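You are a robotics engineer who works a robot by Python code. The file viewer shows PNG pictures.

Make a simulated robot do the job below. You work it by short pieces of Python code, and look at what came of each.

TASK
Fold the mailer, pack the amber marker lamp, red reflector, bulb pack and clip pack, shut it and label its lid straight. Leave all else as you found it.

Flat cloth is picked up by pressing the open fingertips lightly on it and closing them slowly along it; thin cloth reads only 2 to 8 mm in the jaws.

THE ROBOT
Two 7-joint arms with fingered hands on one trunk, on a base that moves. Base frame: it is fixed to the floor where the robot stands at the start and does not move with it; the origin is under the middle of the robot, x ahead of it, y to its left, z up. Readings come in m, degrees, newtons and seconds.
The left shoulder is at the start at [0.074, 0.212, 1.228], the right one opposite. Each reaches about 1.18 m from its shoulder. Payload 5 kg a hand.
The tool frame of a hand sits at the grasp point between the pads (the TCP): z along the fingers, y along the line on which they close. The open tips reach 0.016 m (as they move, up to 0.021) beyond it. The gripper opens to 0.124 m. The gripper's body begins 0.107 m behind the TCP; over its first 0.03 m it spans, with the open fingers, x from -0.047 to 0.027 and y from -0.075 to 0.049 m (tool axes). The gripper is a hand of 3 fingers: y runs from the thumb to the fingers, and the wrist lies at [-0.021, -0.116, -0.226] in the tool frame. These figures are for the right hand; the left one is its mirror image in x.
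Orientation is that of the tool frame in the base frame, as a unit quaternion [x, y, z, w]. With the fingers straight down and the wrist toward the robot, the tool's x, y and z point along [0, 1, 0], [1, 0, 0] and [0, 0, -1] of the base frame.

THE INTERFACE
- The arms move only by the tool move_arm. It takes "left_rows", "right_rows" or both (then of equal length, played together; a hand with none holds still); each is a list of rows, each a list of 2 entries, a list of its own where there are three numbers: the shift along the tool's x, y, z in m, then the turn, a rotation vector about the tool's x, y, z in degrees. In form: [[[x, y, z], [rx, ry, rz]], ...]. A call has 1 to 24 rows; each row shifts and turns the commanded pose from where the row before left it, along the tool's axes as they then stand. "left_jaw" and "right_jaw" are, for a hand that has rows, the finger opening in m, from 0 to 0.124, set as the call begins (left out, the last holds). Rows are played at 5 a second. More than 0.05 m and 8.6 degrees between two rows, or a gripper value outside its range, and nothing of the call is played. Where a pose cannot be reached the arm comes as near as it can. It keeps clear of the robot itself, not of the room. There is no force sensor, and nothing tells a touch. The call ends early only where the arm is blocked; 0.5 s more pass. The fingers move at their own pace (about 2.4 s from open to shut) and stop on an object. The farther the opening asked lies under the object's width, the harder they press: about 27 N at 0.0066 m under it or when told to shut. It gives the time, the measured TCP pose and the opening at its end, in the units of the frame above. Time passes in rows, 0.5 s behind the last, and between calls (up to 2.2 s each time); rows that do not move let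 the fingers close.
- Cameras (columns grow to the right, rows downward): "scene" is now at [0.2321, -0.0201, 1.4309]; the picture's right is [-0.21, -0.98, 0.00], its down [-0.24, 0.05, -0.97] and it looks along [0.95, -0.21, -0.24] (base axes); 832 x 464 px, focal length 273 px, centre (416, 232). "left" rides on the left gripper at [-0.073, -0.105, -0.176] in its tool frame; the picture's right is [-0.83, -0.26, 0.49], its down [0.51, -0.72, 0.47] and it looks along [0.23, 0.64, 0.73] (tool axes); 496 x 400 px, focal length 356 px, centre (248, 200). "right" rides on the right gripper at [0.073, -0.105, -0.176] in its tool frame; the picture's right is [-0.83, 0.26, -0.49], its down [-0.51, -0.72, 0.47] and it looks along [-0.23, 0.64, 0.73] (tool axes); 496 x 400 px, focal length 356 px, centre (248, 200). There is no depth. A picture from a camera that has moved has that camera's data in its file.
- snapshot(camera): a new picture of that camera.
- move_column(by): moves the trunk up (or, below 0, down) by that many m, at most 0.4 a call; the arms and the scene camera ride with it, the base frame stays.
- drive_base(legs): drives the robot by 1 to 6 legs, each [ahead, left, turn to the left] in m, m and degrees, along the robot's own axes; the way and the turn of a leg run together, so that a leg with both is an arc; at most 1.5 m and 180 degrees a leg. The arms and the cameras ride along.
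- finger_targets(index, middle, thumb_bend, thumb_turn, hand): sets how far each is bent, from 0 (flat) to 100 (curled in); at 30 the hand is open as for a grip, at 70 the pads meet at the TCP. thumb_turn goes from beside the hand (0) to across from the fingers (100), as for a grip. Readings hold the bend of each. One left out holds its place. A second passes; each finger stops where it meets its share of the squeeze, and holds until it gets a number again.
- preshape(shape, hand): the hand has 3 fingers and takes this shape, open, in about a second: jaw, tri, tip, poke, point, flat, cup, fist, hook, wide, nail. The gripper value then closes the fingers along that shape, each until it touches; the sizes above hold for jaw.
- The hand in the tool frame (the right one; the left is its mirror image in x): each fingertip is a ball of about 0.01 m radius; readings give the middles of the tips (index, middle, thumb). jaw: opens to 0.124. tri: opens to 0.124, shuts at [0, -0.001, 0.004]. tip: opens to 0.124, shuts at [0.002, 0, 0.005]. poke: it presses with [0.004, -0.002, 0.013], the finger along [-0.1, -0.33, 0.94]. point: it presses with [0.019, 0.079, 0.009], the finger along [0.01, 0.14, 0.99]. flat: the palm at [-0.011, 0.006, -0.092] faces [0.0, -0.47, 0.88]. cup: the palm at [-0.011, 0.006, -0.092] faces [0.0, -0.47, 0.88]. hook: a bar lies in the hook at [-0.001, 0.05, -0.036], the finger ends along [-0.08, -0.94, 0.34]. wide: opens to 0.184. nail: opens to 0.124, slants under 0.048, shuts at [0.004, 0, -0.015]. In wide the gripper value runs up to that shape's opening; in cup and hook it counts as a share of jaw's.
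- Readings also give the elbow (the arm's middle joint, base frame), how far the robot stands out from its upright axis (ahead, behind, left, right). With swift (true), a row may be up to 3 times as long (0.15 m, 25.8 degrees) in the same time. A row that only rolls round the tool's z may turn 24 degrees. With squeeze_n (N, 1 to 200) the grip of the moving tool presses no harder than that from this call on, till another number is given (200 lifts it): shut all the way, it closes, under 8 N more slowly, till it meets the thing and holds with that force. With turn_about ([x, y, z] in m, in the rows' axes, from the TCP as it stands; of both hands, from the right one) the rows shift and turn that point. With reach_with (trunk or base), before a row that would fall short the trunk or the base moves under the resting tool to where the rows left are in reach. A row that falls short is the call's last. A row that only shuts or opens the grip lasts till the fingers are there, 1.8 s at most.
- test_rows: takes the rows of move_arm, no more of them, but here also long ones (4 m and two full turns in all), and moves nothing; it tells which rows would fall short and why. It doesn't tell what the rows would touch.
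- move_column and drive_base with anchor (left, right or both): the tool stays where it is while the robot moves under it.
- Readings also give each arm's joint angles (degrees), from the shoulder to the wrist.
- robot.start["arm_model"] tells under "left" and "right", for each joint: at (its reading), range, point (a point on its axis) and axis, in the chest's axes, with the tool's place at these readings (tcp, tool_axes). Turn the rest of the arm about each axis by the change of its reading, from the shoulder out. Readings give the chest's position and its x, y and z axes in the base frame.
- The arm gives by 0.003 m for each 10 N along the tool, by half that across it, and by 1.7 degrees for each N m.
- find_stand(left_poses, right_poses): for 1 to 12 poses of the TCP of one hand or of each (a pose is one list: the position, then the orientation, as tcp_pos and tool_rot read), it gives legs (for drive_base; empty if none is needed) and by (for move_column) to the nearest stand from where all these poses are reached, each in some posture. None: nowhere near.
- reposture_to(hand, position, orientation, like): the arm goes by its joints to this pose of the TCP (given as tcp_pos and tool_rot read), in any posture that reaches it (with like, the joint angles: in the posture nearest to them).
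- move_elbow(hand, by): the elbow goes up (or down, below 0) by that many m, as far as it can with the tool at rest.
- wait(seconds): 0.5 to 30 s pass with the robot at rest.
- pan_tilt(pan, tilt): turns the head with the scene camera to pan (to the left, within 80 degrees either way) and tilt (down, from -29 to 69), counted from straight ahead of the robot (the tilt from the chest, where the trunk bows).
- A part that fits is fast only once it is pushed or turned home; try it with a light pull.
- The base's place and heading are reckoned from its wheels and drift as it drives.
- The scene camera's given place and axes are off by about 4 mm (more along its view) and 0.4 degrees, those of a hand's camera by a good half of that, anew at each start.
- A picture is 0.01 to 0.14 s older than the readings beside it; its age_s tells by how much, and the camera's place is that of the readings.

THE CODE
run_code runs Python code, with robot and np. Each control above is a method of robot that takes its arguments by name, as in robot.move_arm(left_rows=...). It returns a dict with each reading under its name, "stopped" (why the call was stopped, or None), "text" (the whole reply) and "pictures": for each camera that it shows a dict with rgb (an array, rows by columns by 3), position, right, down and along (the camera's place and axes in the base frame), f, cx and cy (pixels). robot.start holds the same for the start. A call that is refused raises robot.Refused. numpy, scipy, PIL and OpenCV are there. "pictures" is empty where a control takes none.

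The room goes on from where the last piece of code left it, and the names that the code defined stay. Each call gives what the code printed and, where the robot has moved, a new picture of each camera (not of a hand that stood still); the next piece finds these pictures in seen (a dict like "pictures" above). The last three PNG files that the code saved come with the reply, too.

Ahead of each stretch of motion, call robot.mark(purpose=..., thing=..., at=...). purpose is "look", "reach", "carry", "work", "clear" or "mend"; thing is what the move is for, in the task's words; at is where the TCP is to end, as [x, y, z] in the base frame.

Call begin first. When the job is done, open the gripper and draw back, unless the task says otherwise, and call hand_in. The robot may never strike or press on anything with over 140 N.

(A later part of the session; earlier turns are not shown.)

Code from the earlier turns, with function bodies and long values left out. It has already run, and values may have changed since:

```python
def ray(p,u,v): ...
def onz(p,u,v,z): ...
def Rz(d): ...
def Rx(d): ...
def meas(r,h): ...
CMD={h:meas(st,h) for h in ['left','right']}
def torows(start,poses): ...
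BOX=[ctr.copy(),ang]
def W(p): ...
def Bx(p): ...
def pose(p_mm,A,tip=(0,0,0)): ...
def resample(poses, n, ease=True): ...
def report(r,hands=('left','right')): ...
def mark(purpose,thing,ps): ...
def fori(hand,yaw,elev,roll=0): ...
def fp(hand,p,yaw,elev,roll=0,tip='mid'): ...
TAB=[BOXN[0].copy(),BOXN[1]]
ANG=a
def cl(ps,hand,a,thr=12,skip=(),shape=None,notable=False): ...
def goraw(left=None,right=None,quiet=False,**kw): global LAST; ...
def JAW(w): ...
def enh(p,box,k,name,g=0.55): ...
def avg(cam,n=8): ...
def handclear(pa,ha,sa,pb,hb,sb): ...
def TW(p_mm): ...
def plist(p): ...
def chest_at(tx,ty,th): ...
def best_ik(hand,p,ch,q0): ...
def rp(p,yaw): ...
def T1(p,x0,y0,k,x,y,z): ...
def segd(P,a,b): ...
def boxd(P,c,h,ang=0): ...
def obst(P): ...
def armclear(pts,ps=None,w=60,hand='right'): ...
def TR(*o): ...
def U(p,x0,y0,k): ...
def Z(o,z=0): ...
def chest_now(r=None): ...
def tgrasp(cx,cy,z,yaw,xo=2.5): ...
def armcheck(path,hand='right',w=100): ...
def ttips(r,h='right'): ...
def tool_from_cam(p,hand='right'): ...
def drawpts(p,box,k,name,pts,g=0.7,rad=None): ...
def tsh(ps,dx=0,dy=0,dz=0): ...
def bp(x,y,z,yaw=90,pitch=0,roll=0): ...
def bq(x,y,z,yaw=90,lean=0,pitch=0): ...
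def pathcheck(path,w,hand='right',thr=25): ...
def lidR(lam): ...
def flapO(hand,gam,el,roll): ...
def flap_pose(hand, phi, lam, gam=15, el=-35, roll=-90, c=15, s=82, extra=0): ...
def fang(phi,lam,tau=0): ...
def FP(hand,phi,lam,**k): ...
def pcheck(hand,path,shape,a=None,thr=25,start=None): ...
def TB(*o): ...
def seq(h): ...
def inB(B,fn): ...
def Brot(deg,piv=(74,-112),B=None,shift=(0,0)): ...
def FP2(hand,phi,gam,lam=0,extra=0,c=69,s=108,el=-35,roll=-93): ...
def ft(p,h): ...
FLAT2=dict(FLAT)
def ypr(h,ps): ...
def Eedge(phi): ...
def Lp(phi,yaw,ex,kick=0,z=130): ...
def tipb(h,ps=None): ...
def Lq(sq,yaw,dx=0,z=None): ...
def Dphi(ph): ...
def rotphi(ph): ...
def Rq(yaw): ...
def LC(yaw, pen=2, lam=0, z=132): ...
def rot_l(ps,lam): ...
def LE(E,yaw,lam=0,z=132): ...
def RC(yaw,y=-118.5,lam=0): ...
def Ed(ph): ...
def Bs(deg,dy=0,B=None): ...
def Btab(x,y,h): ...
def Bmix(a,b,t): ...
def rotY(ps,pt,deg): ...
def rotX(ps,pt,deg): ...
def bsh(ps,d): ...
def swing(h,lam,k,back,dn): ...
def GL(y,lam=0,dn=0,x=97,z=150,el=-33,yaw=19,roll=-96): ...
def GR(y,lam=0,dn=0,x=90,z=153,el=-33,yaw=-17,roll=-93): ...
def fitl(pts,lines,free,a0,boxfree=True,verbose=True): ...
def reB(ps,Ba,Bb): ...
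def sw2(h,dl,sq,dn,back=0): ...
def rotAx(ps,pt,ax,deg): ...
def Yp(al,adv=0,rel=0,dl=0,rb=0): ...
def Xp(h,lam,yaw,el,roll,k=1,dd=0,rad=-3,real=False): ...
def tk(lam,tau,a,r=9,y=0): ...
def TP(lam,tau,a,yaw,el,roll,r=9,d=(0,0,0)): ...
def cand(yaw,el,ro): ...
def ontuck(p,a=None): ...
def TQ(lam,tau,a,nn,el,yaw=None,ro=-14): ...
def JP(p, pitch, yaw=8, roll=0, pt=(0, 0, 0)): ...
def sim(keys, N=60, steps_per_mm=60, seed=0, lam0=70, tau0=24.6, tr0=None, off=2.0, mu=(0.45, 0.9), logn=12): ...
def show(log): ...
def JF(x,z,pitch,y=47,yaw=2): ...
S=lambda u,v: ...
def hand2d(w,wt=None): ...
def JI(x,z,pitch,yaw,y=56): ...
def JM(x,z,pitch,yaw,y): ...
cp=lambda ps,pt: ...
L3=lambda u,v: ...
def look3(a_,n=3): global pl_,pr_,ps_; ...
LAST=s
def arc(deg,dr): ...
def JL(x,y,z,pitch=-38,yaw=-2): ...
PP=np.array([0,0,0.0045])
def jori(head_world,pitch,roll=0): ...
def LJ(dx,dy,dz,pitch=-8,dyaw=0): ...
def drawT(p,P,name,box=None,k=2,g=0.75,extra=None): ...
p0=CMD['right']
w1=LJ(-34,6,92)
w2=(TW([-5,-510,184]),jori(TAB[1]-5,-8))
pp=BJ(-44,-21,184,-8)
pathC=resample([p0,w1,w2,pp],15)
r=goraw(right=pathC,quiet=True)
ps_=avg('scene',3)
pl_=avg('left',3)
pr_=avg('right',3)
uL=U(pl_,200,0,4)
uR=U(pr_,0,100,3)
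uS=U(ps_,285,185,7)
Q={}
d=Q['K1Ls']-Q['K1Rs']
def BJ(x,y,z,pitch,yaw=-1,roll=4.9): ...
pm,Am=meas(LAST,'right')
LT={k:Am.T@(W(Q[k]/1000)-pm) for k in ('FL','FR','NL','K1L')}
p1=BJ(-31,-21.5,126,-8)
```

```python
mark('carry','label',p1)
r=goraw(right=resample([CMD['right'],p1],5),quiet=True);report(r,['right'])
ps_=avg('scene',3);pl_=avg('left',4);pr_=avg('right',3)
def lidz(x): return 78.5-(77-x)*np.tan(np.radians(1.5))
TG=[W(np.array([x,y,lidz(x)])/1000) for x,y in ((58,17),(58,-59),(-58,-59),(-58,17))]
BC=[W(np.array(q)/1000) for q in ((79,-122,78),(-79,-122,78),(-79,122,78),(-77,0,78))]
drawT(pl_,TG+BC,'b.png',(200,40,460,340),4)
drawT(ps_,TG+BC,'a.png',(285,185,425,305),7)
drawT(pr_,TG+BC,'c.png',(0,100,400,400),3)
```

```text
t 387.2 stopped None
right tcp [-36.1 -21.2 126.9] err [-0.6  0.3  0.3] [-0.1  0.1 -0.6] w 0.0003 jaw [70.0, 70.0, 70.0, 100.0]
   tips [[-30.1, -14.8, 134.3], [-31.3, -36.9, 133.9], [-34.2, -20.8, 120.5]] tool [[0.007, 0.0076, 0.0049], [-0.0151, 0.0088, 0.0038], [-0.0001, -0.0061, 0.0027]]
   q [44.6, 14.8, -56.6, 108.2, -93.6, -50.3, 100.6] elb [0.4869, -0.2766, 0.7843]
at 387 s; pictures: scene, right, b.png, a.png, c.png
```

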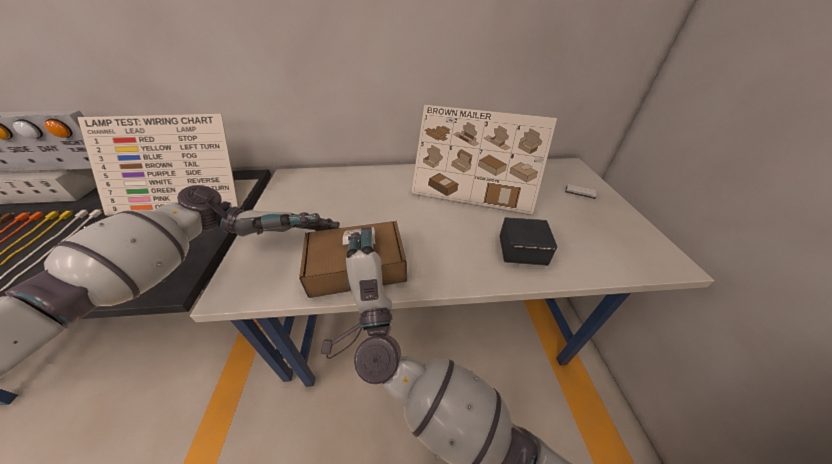

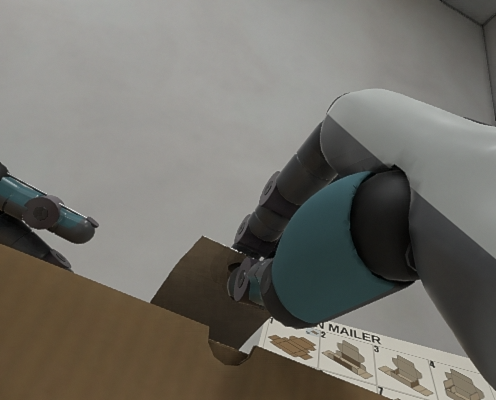

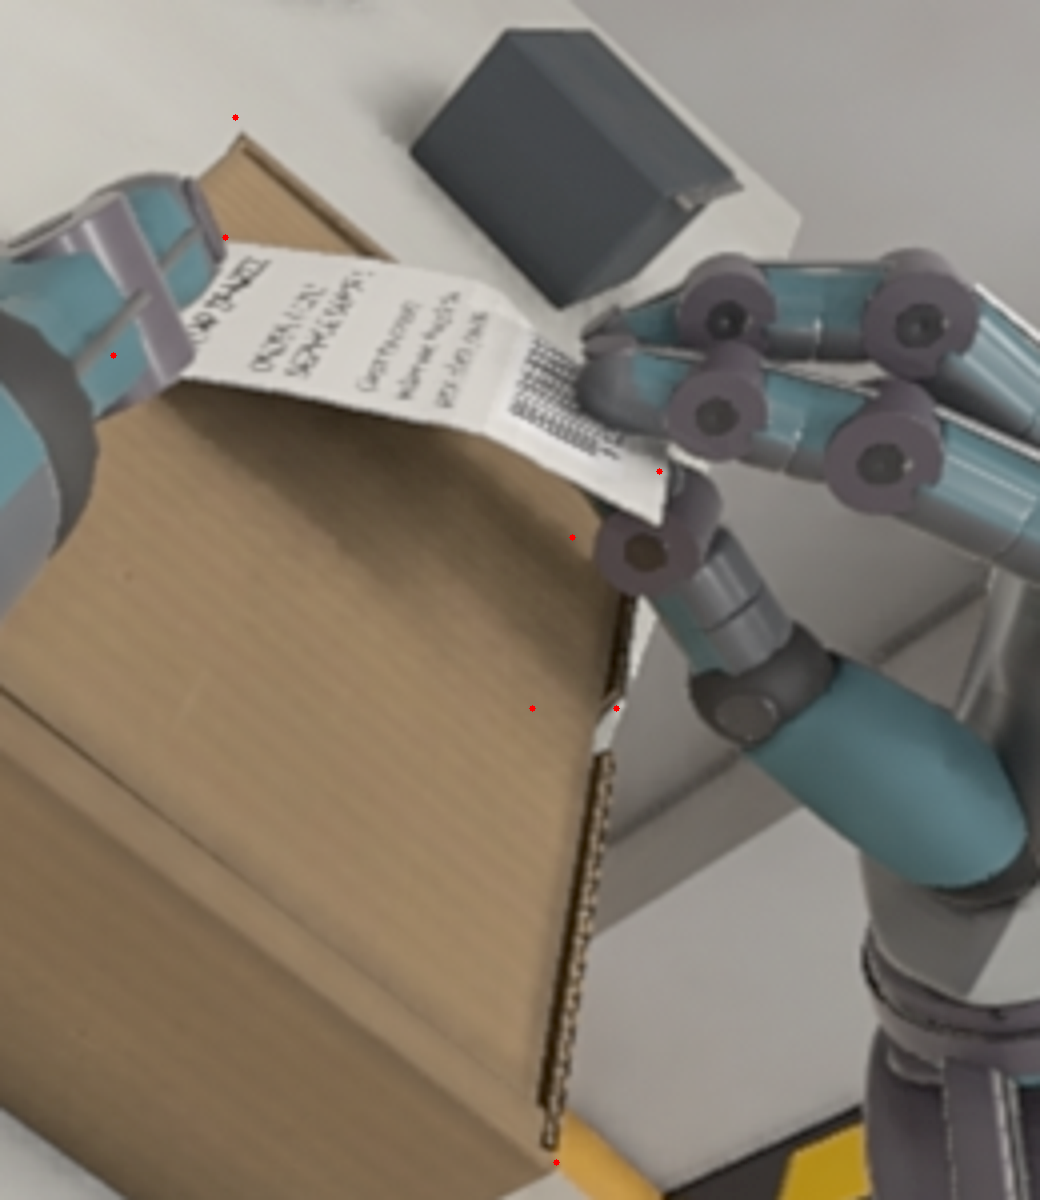

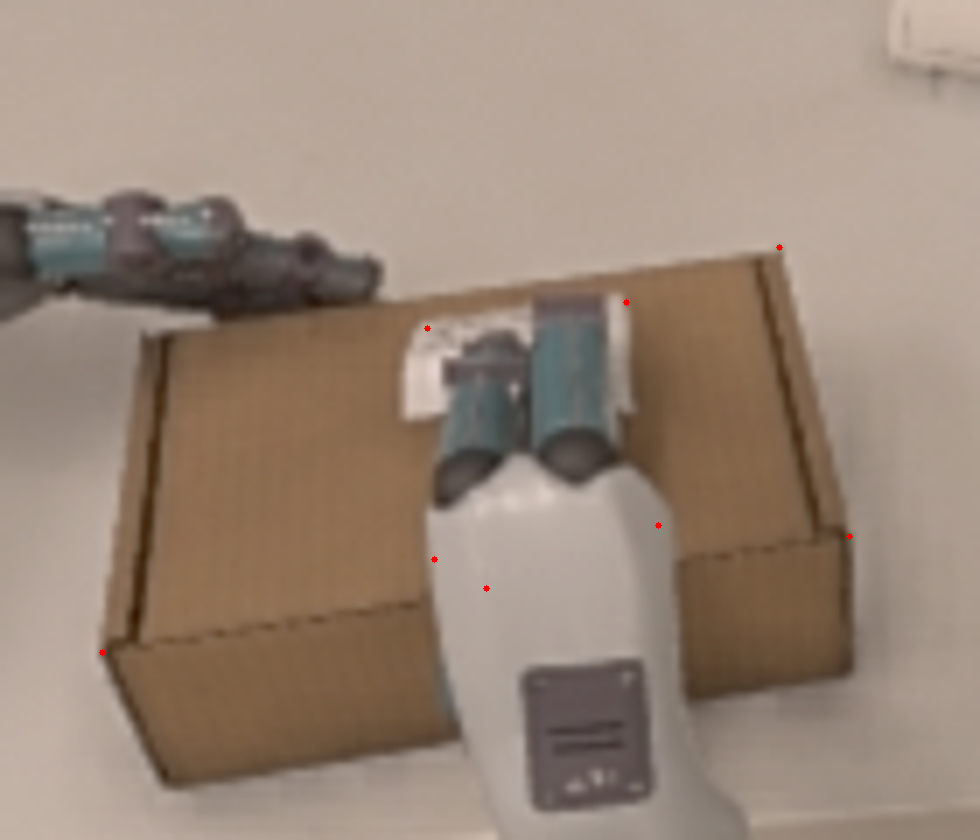

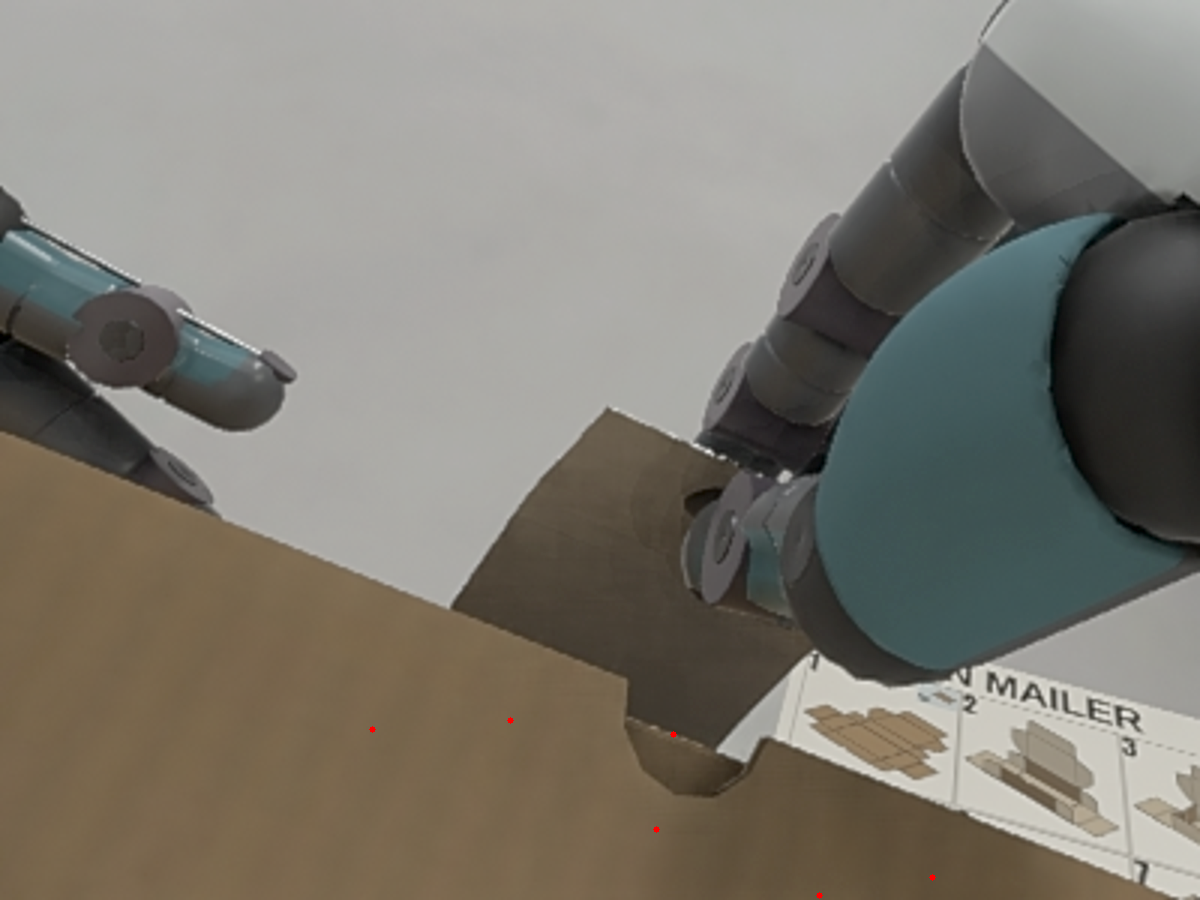

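```python
uL=U(pl_,200,40,4);uR=U(pr_,0,100,3)
pm,Am=meas(LAST,'right')
for k,o in {'DIP':(uL(645,553),uR(724,540)),'MCP':(uL(745,717),uR(793,545)),'idxDIP':(uL(716,416),uR(728,385)),'NL':(uL(662,526),uR(609,406)),'K1L':(uL(483,432),uR(515,512))}.items():
    x,e=TB(*o);print(k,x,e,(Am.T@(W(np.array(x)/1000)-pm)*1000).round(1))
def onY(o,Y):
    c,d=ray(*o);c=Bx(c)*1000;d=Rz(-BOX[1])@d;return (c+d*(Y-c[1])/d[1]).round(1)
for q in ((598,553),(645,597),(645,597),(693,670),(692,700),(715,738),(750,752),(830,830),(900,880)): 
    x=onY(uL(*q),-12);print(q,x,(Am.T@(W(x/1000)-pm)*1000).round(1))
```

```text
DIP [-56.7, -6.5, 110.5] [2.5, 2.5] [ 13.1 -20.1 -18.3]
MCP [-97.2, 0.5, 99.1] [2.4, 2.4] [ 18.7 -37.4 -56.9]
idxDIP [-44.1, -3.6, 143.4] [2.8, 2.8] [ 18.7  13.8 -10.3]
NL [-46.6, 17.7, 127.9] [2.6, 2.6] [ 38.7  -3.5 -10.7]
K1L [-8.1, 18.0, 117.6] [0.5, 0.5] [38.8 -8.4 28.8]
(598, 553) [-50.8 -12.   98.5] [  6.8 -30.8 -10.8]
(645, 597) [-65.5 -12.   97.6] [  6.5 -33.6 -25.2]
(645, 597) [-65.5 -12.   97.6] [  6.5 -33.6 -25.2]
(693, 670) [-86.  -12.   91.2] [  5.8 -42.7 -44.6]
(692, 700) [-91.7 -12.   85.3] [  5.2 -49.3 -49.5]
(715, 738) [-102.7  -12.    81.5] [  4.8 -54.6 -59.9]
(750, 752) [-110.5  -12.    84.4] [  4.9 -52.8 -68. ]
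(830, 830) [-138.3  -12.    81.8] [  4.3 -59.1 -95.2]
(900, 880) [-158.9  -12.    83.2] [   4.1  -60.5 -115.8]
at 387 s; pictures: none, as the robot has not moved
```

```python
way=[BJ(-30.5,-22.5,121.5,-8),BJ(-33.7,-22.5,117.5,-11),BJ(-36.8,-22.5,113,-15),BJ(-38.4,-22.5,107.5,-20),BJ(-38.2,-22.5,103.5,-24),BJ(-38,-22.5,102,-25.5)]
mark('carry','label',way[-1])
r=goraw(right=way,quiet=True);report(r,['right'])
ps_=avg('scene',6);pl_=avg('left',4)
drawT(pl_,TG+BC,'b.png',(200,40,460,340),4)
drawT(ps_,TG+BC,'a.png',(285,185,425,305),7)
```

```text
t 388.8 stopped None
right tcp [-43.  -21.2 104.8] err [-0.9  1.4  0.9] [-0.1  0.3 -0.4] w 0.0003 jaw [70.0, 70.0, 70.0, 100.0]
   tips [[-35.2, -14.7, 110.1], [-35.9, -36.8, 109.9], [-43.1, -20.7, 98.2]] tool [[0.007, 0.0076, 0.0049], [-0.0151, 0.0088, 0.0038], [-0.0001, -0.0061, 0.0027]]
   q [41.7, 13.6, -52.4, 116.0, -64.7, -48.2, 74.8] elb [0.4679, -0.2686, 0.776]
at 389 s; pictures: scene, right, b.png, a.png
```

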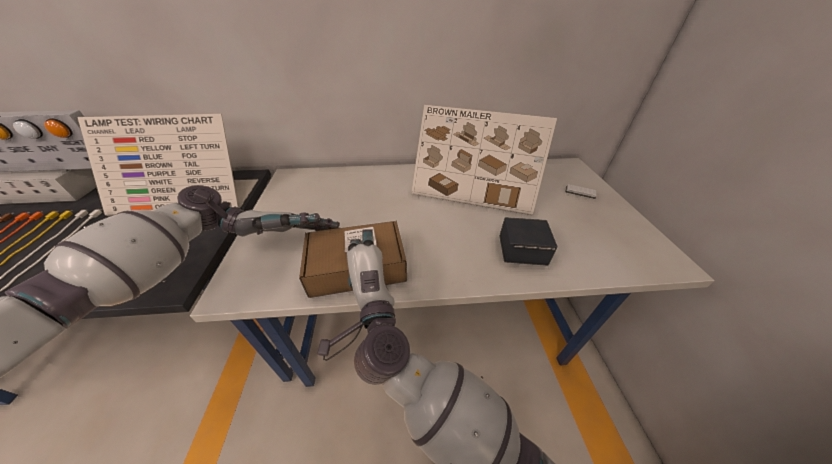

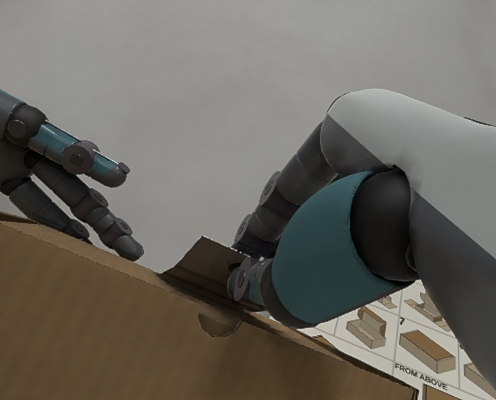

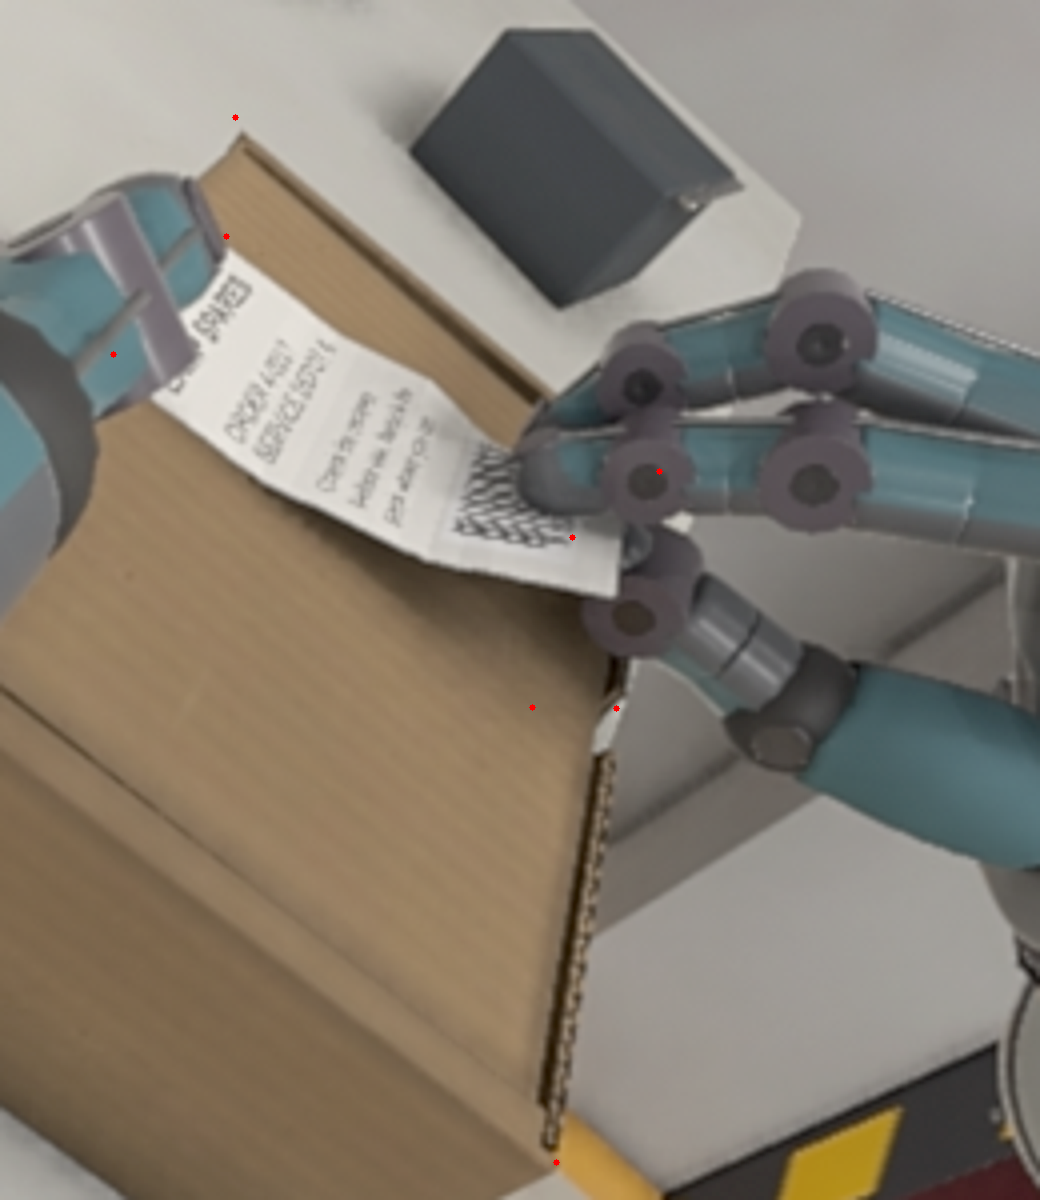

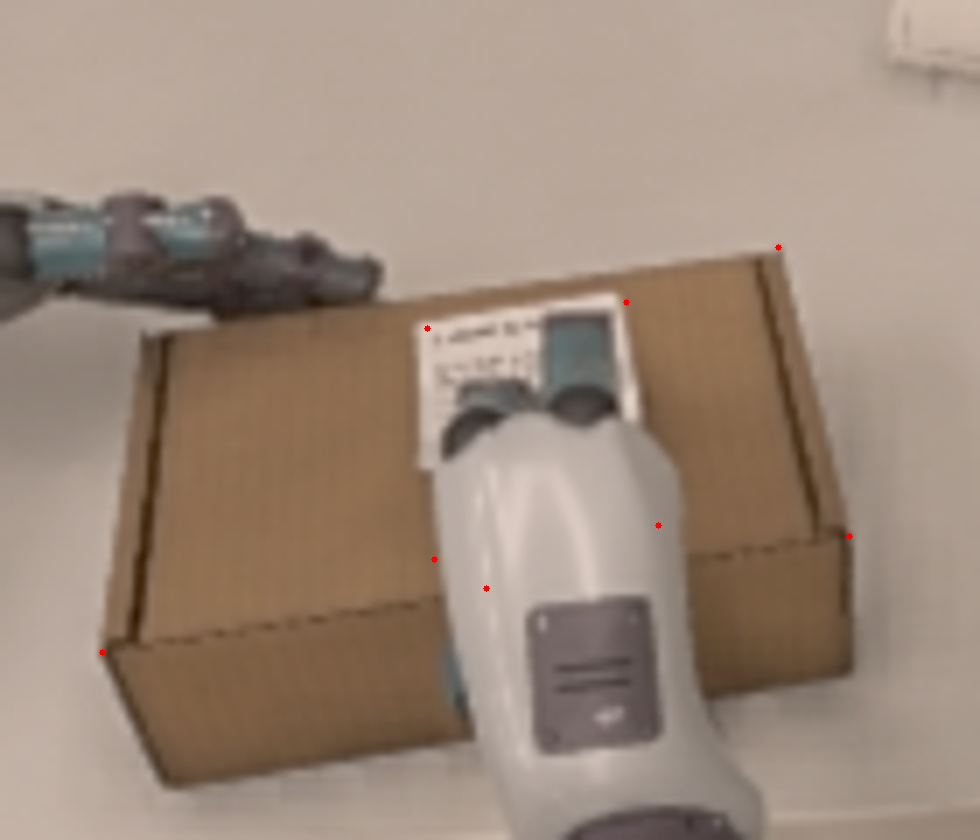

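```python
uS=U(ps_,285,185,7);uL=U(pl_,200,40,4)
def onB(o,z): return (Bx(onz(*o,BOX[0][2]+z/1000))*1000)[:2].round(1)
print('scene box',[onB(uS(*q),78).tolist() for q in ((142,331),(782,250),(848,527),(102,650))])
print('scene label',[onB(uS(*q),78).tolist() for q in ((417,323),(617,294))])
print('left box',[onB(uL(*q),78).tolist() for q in ((243,131),(550,395),(556,1158),(0,685),(540,1108))])
print('left label',[onB(uL(*q),78).tolist() for q in ((153,402),(243,470),(232,248),(338,330))])
# card: where the label sits in the drawing
pc_=avg('scene',12);enh(pc_,(475,175,535,215),16,'c.png',0.9)
enh(pl_,(235,0,305,40),12,'b.png',0.9)
```

```text
scene box [[78.5, 123.2], [76.7, -123.1], [-74.9, -122.6], [-78.2, 122.0]]
scene label [[61.8, 20.5], [63.2, -56.1]]
left box [[74.5, -117.5], [-38.7, -113.3], [-78.9, 121.4], [35.6, 113.2], [-74.4, 114.7]]
left label [[45.5, 21.8], [22.5, 20.4], [54.9, -56.3], [22.0, -58.6]]
at 389 s; pictures: c.png, b.png
```

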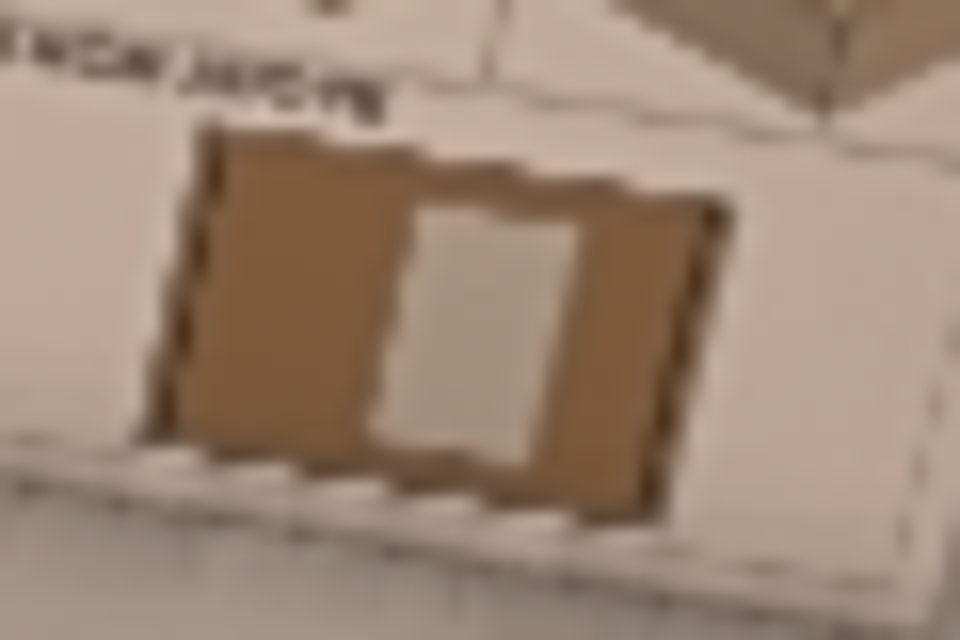

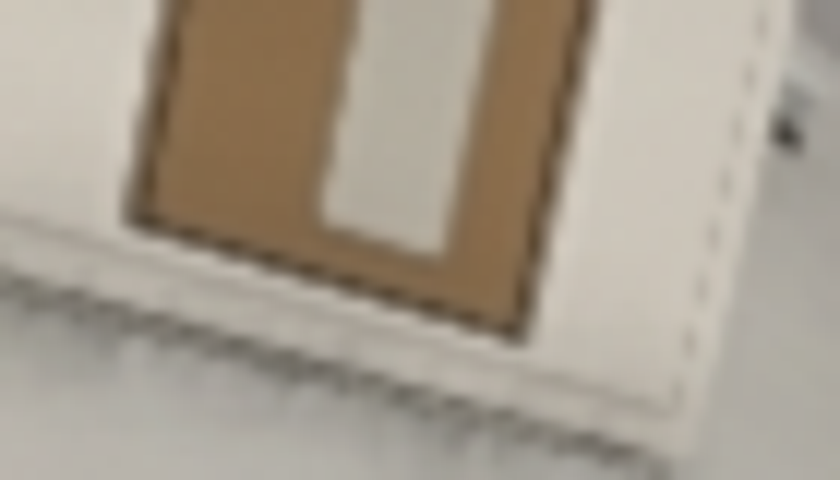

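```python
print(ypr('left',CMD['left']),tipb('left',CMD['left']))
y0,e0,r0=ypr('left',CMD['left'])
wayL=[CMD['left'],fp('left',[96,35,76],y0,e0-1,r0+2),fp('left',[93,27,101],y0,e0-2,r0+9),fp('left',[74,4,110],y0,-23,-47),fp('left',[52,-26,104],y0,-25,-36),fp('left',[43,-37,94],y0,-25,-32),fp('left',[42,-38,88],y0,-25,-32)]
pathP=resample(wayL,10)+[fp('left',[42,-38,85],y0,-25,-32),fp('left',[42,-38,83],y0,-25,-32)]
print(robot.test_rows(left_rows=torows(CMD['left'],pathP))['text'])
print(armcheck(pathP,'left',0))
for p in pathP: print(tipb('left',p).round(),cl(p,'left',ANG,14,shape=FLAT2)[:3])
p=pathP[-1];print([cp(p,t).tolist() for t in LAST['left_fingertips']],cp(p,(-0.073,-0.105,-0.176)))
```

```text
[-80.5 -19.  -68. ] [89.47973656 36.58207387 58.5       ]
every row is in reach
left fingertips at the last pose, as now bent (base frame): [[0.955, 0.199, 0.92], [0.981, 0.206, 0.899], [0.909, 0.225, 0.962]]
(7, [78.0, 56.0, -53.0, 96.0, -72.0, 69.0, 162.0], [-276.0, 303.0, 239.0], {})
[95. 35. 73.] [(8, 'mid', 'back'), (8, 'mid', 'lid')]
[94. 31. 90.] [(10, 'mid', 'back'), (10, 'mid', 'lid')]
[ 91.  25. 102.] []
[ 85.  17. 105.] []
[ 78.   9. 108.] []
[ 70.  -1. 109.] []
[ 62. -13. 107.] []
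[ 53. -24. 104.] []
[ 45. -35.  96.] [(8, 'mid', 'lid')]
[ 42. -38.  88.] [(0, 'mid', 'lid')]
[ 42. -38.  85.] [(-3, 'mid', 'lid')]
[ 42. -38.  83.] [(-5, 'mid', 'lid')]
[[15.0, -35.2, 102.1], [40.9, -38.0, 81.1], [-22.0, 1.4, 144.3]] [-57.8 174.9 260.3]
at 389 s; pictures: scene
```

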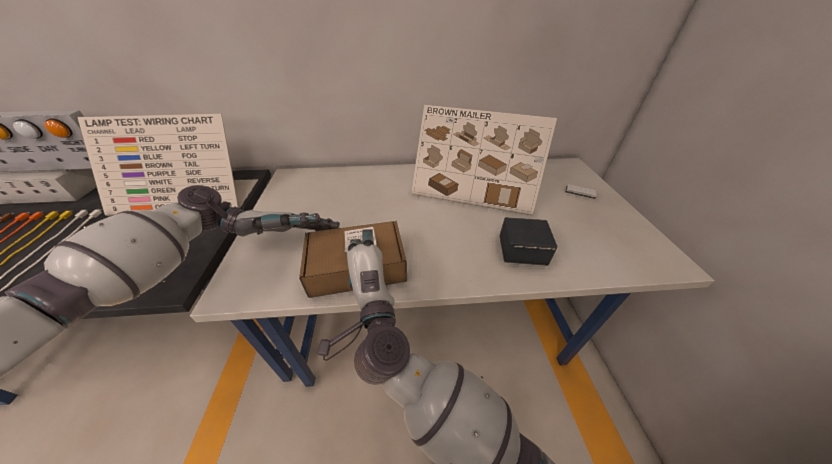

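```python
LF=lambda x,y,z,el=-25,ro=-45,yaw=-81: fp('left',[x,y,z],yaw,el,ro)
wayL=[CMD['left'],fp('left',[96,35,76],y0,e0-1,r0+2),fp('left',[93,29,101],y0,e0-2,r0+8),LF(74,16,108,-23,-53),LF(52,6,103,-25,-47),LF(43,2,94),LF(42,2,88)]
pathP=resample(wayL,8)+[LF(42,2,85),LF(42,2,82.5)]
pR=BJ(-40,-23.5,102,-25.5,yaw=-1.9)
pathR=resample([CMD['right'],pR],4)+[pR]*6
print(robot.test_rows(left_rows=torows(CMD['left'],pathP))['text'])
print(handclear(pathP[-1],'left',FLAT2,pR,'right',JAW(40)))
for p in pathP: print(tipb('left',p).round(),cl(p,'left',ANG,14,shape=FLAT2)[:2])
mark('work','label',pathP[-1])
r=goraw(left=pathP,right=pathR)
ps_=avg('scene',6);pl_=avg('left',4)
drawT(pl_,TG+BC,'b.png',(150,40,496,400),3)
drawT(ps_,TG+BC,'a.png',(285,185,425,305),7)
```

```text
every row is in reach
left fingertips at the last pose, as now bent (base frame): [[0.948, 0.237, 0.925], [0.969, 0.244, 0.898], [0.908, 0.264, 0.972]]
[(34, 'idx', 'idx2'), (39, 'thumb', 'idx2'), (40, 'thumb', 'idx1')]
[94. 35. 71.] [(7, 'mid', 'back'), (7, 'mid', 'lid')]
[95. 32. 88.] [(10, 'mid', 'back'), (10, 'mid', 'lid')]
[ 91.  28. 102.] []
[ 81.  21. 105.] []
[ 71.  15. 107.] []
[ 57.   8. 104.] []
[46.  3. 97.] [(8, 'mid', 'lid')]
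[42.  2. 88.] [(0, 'mid', 'lid')]
[42.  2. 85.] [(-3, 'mid', 'lid')]
[42.  2. 83.] [(-6, 'mid', 'lid')]
t 391.3 stopped None
left tcp [-44.3 106.3  84.5] err [1.1 1.2 2.1] [-1.3  0.3  0.5] w 0.0 flat [0.0, 0.0, 32.0, 0.0]
   tips [[20.7, 5.4, 111.4], [43.2, 4.2, 90.2], [-11.2, 41.1, 158.3]] tool [[-0.0147, 0.1183, -0.0303], [0.0132, 0.1313, -0.0266], [-0.0513, 0.0694, -0.0578]]
   q [76.4, 59.0, -51.9, 93.0, -63.4, 71.8, 165.1] elb [0.47, 0.6378, 1.0647]
right tcp [-44.2 -23.2 102.4] err [-0.1  0.3 -1.5] [-0.1 -0.1 -0.3] w 0.0003 jaw [70.0, 70.0, 70.0, 100.0]
   tips [[-36.3, -16.0, 106.7], [-37.5, -39.0, 107.5], [-44.3, -21.8, 95.8]] tool [[0.0078, 0.0066, 0.0054], [-0.0151, 0.0088, 0.0038], [0.0009, -0.0061, 0.0028]]
   q [41.3, 13.1, -52.4, 115.9, -65.8, -49.0, 74.8] elb [0.46, -0.2641, 0.7723]
at 391 s; pictures: scene, left, b.png, a.png
```

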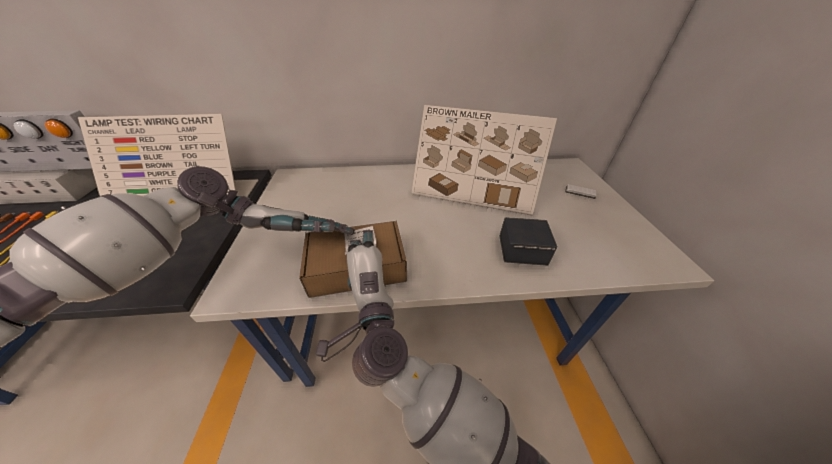

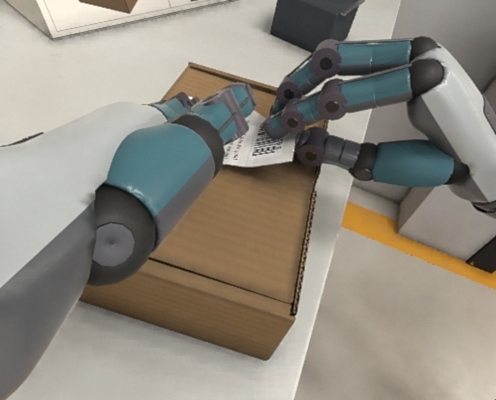

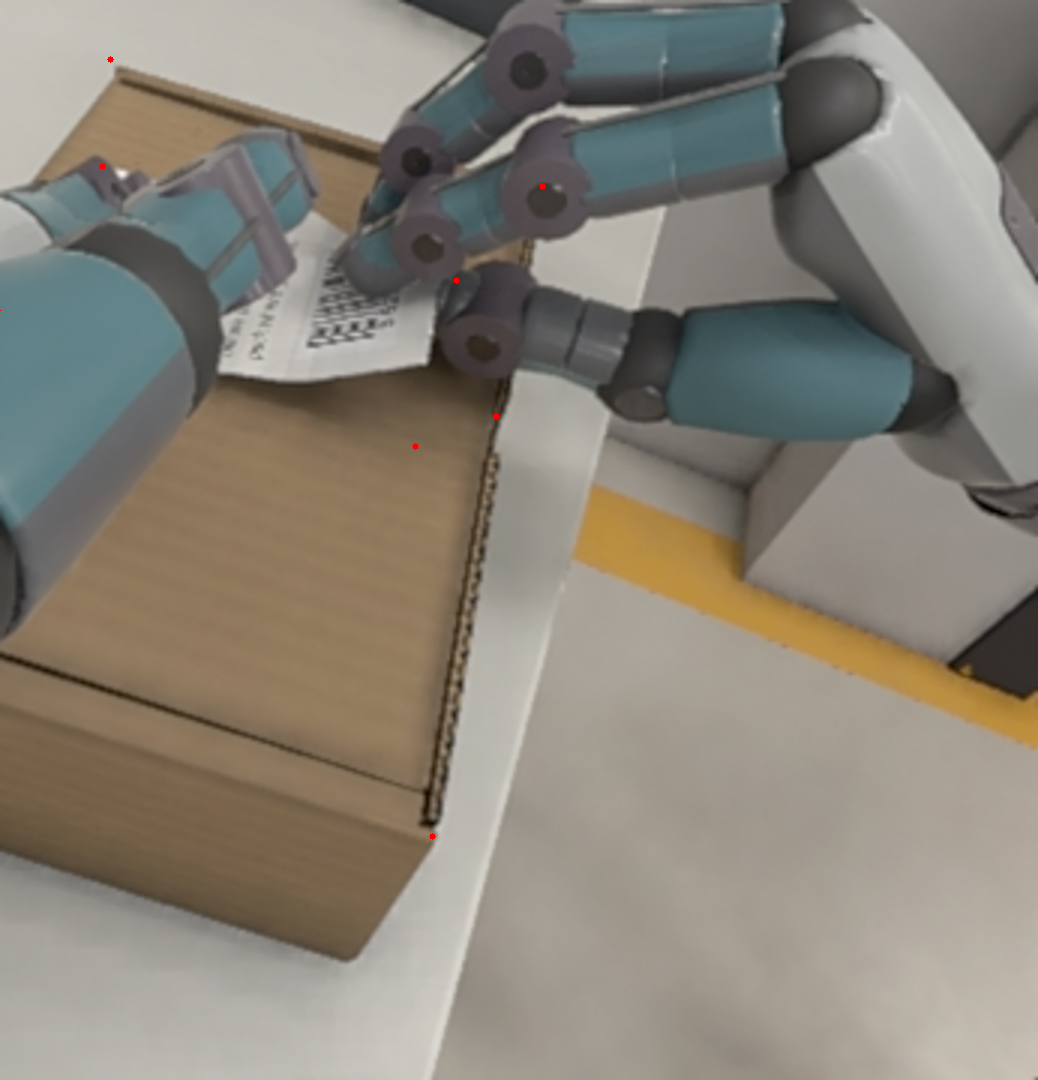

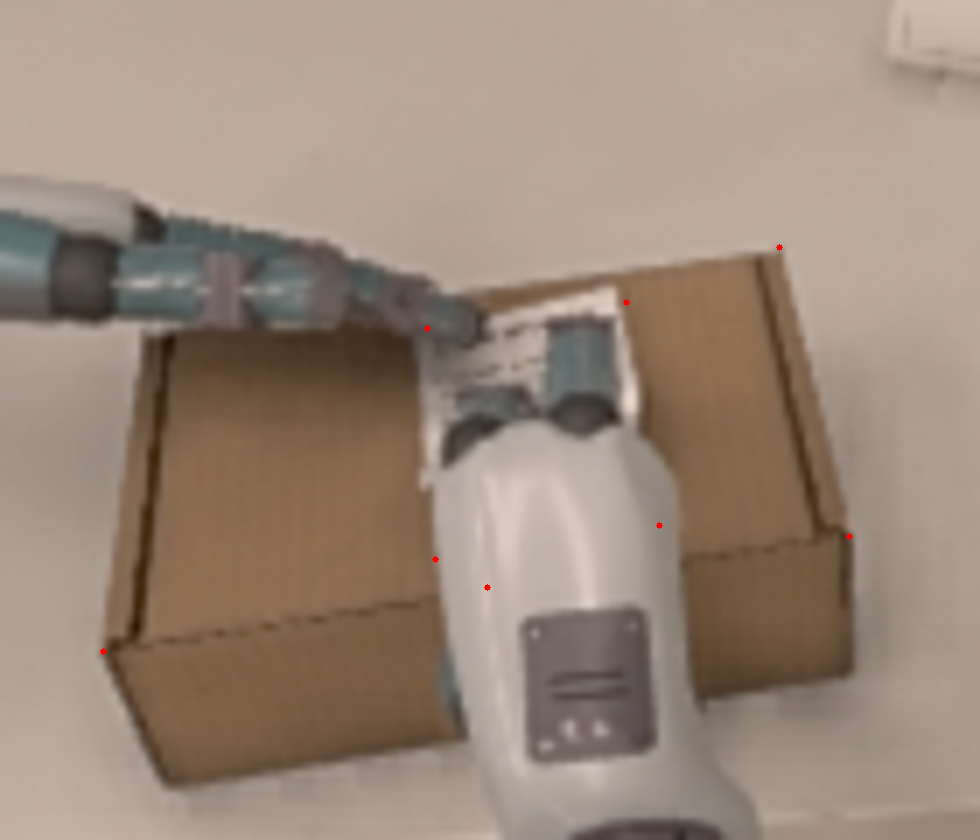

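```python
PB2=(-0.004,0.040,0.005)
def RF(x,y,z,pitch,yaw=-1.5,roll=0):
    A0=fori('right',0,pitch+61.9,0);A=Rz(BOX[1]+yaw)@Rx(roll)@Rz(-BOX[1])@A0
    return pose([x,y,z],A,PB2)
print(cp(CMD['right'],PB2))
wayR=[RF(-29,-29,145,-25.5,roll=4),RF(-43,-28,151,-26,roll=3),RF(-58,-26,151,-28,roll=2),RF(-64,-24,142,-33,roll=1),RF(-61,-22,127,-38)]
wayR2=[RF(-53,-21,110,-41),RF(-47,-21,96,-42),RF(-44,-21,88,-42),RF(-44,-21,84,-42),RF(-44,-21,81.5,-42)]
print(robot.test_rows(right_rows=torows(CMD['right'],wayR+wayR2))['text'])
for i,p in enumerate(wayR+wayR2): print(cl(p,'right',ANG,12,shape=JAW(min(60,(i+2.3)*10.4)))[:3],handclear(CMD['left'],'left',FLAT2,p,'right',JAW(60))[0])
mark('clear','label',wayR[-1])
r=robot.finger_targets(index=54,middle=54,hand='right');LAST=r;report(r,['right'])
if min(r['right_fingertips'][0][1],r['right_fingertips'][1][1])>0.018:
    r=goraw(right=wayR,right_jaw=0.06)
ps_=avg('scene',6);pl_=avg('left',4);pr_=avg('right',3)
drawT(pl_,TG+BC,'b.png',(150,40,496,400),3)
drawT(ps_,TG+BC,'a.png',(285,185,425,305),7)
drawT(pr_,TG+BC,'c.png',(0,100,400,400),3)
```

```text
[-22.6 -31.1 137.4]
every row is in reach
right fingertips at the last pose, as now bent (base frame): [[0.87, 0.202, 0.875], [0.877, 0.18, 0.877], [0.862, 0.193, 0.867]]
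[(-2, 'th2', 'front'), (0, 'th1', 'front'), (2, 'th2', 'lid')] (36, 'thumb', 'idx2')
[(2, 'th2', 'front'), (5, 'th2', 'lid'), (5, 'th2', 'tuck')] (41, 'thumb', 'idx2')
[(8, 'th2', 'front')] (48, 'thumb', 'idx2')
[] (51, 'thumb', 'idx2')
[] (52, 'thumb', 'idx2')
[] (49, 'thumb', 'idx1')
[(11, 'idx2', 'lid'), (11, 'mid2', 'lid')] (47, 'idx', 'idx2')
[(3, 'idx2', 'lid'), (3, 'mid2', 'lid'), (12, 'th2', 'front')] (46, 'idx', 'idx2')
[(-1, 'idx2', 'lid'), (-1, 'mid2', 'lid'), (12, 'th2', 'front')] (47, 'idx', 'idx2')
[(-4, 'idx2', 'lid'), (-4, 'mid2', 'lid'), (12, 'th2', 'front')] (48, 'idx', 'idx2')
t 392.5 stopped None
right tcp [-44.5 -23.5 102.6] err [-0.5 -0.  -1.3] [-0.2 -0.  -0.3] w 0.0238 fingers [54.0, 55.0, 73.0, 100.0]
   tips [[-25.1, -18.3, 128.6], [-26.7, -40.9, 129.9], [-44.6, -22.1, 96.0]] tool [[0.0079, 0.0312, 0.0065], [-0.0145, 0.0337, 0.0044], [0.0009, -0.0061, 0.0028]]
   q [41.3, 13.1, -52.4, 116.0, -65.8, -49.0, 74.8] elb [0.4621, -0.2655, 0.773]
t 394.0 stopped None
left tcp [-46.  105.5  82.5] err [-0.6  0.3  0.1] [-1.4  0.5  1.6] w 0.0 flat [0.0, 1.0, 32.0, 0.0]
   tips [[17.3, 4.0, 111.1], [36.9, 4.1, 86.4], [-14.5, 40.6, 157.3]] tool [[-0.0147, 0.1183, -0.0303], [0.0141, 0.1283, -0.0225], [-0.0513, 0.0694, -0.0578]]
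   q [76.1, 58.8, -51.7, 92.8, -63.0, 72.1, 163.7] elb [0.4683, 0.6385, 1.0629]
right tcp [-88.  -18.7 109.4] err [ 1.5 -1.5 10.9] [-0.8  0.2 -0.2] w 0.0659 jaw [51.0, 51.0, 43.0, 100.0]
   tips [[-60.5, -11.1, 138.0], [-60.1, -34.9, 138.8], [-104.4, -18.3, 90.5]] tool [[0.0082, 0.0393, 0.0044], [-0.0156, 0.0404, 0.0047], [0.0001, -0.025, -0.0016]]
   q [42.3, 14.1, -54.3, 125.2, -47.1, -60.1, 54.2] elb [0.4703, -0.2741, 0.7774]
at 394 s; pictures: scene, right, b.png, a.png, c.png
```

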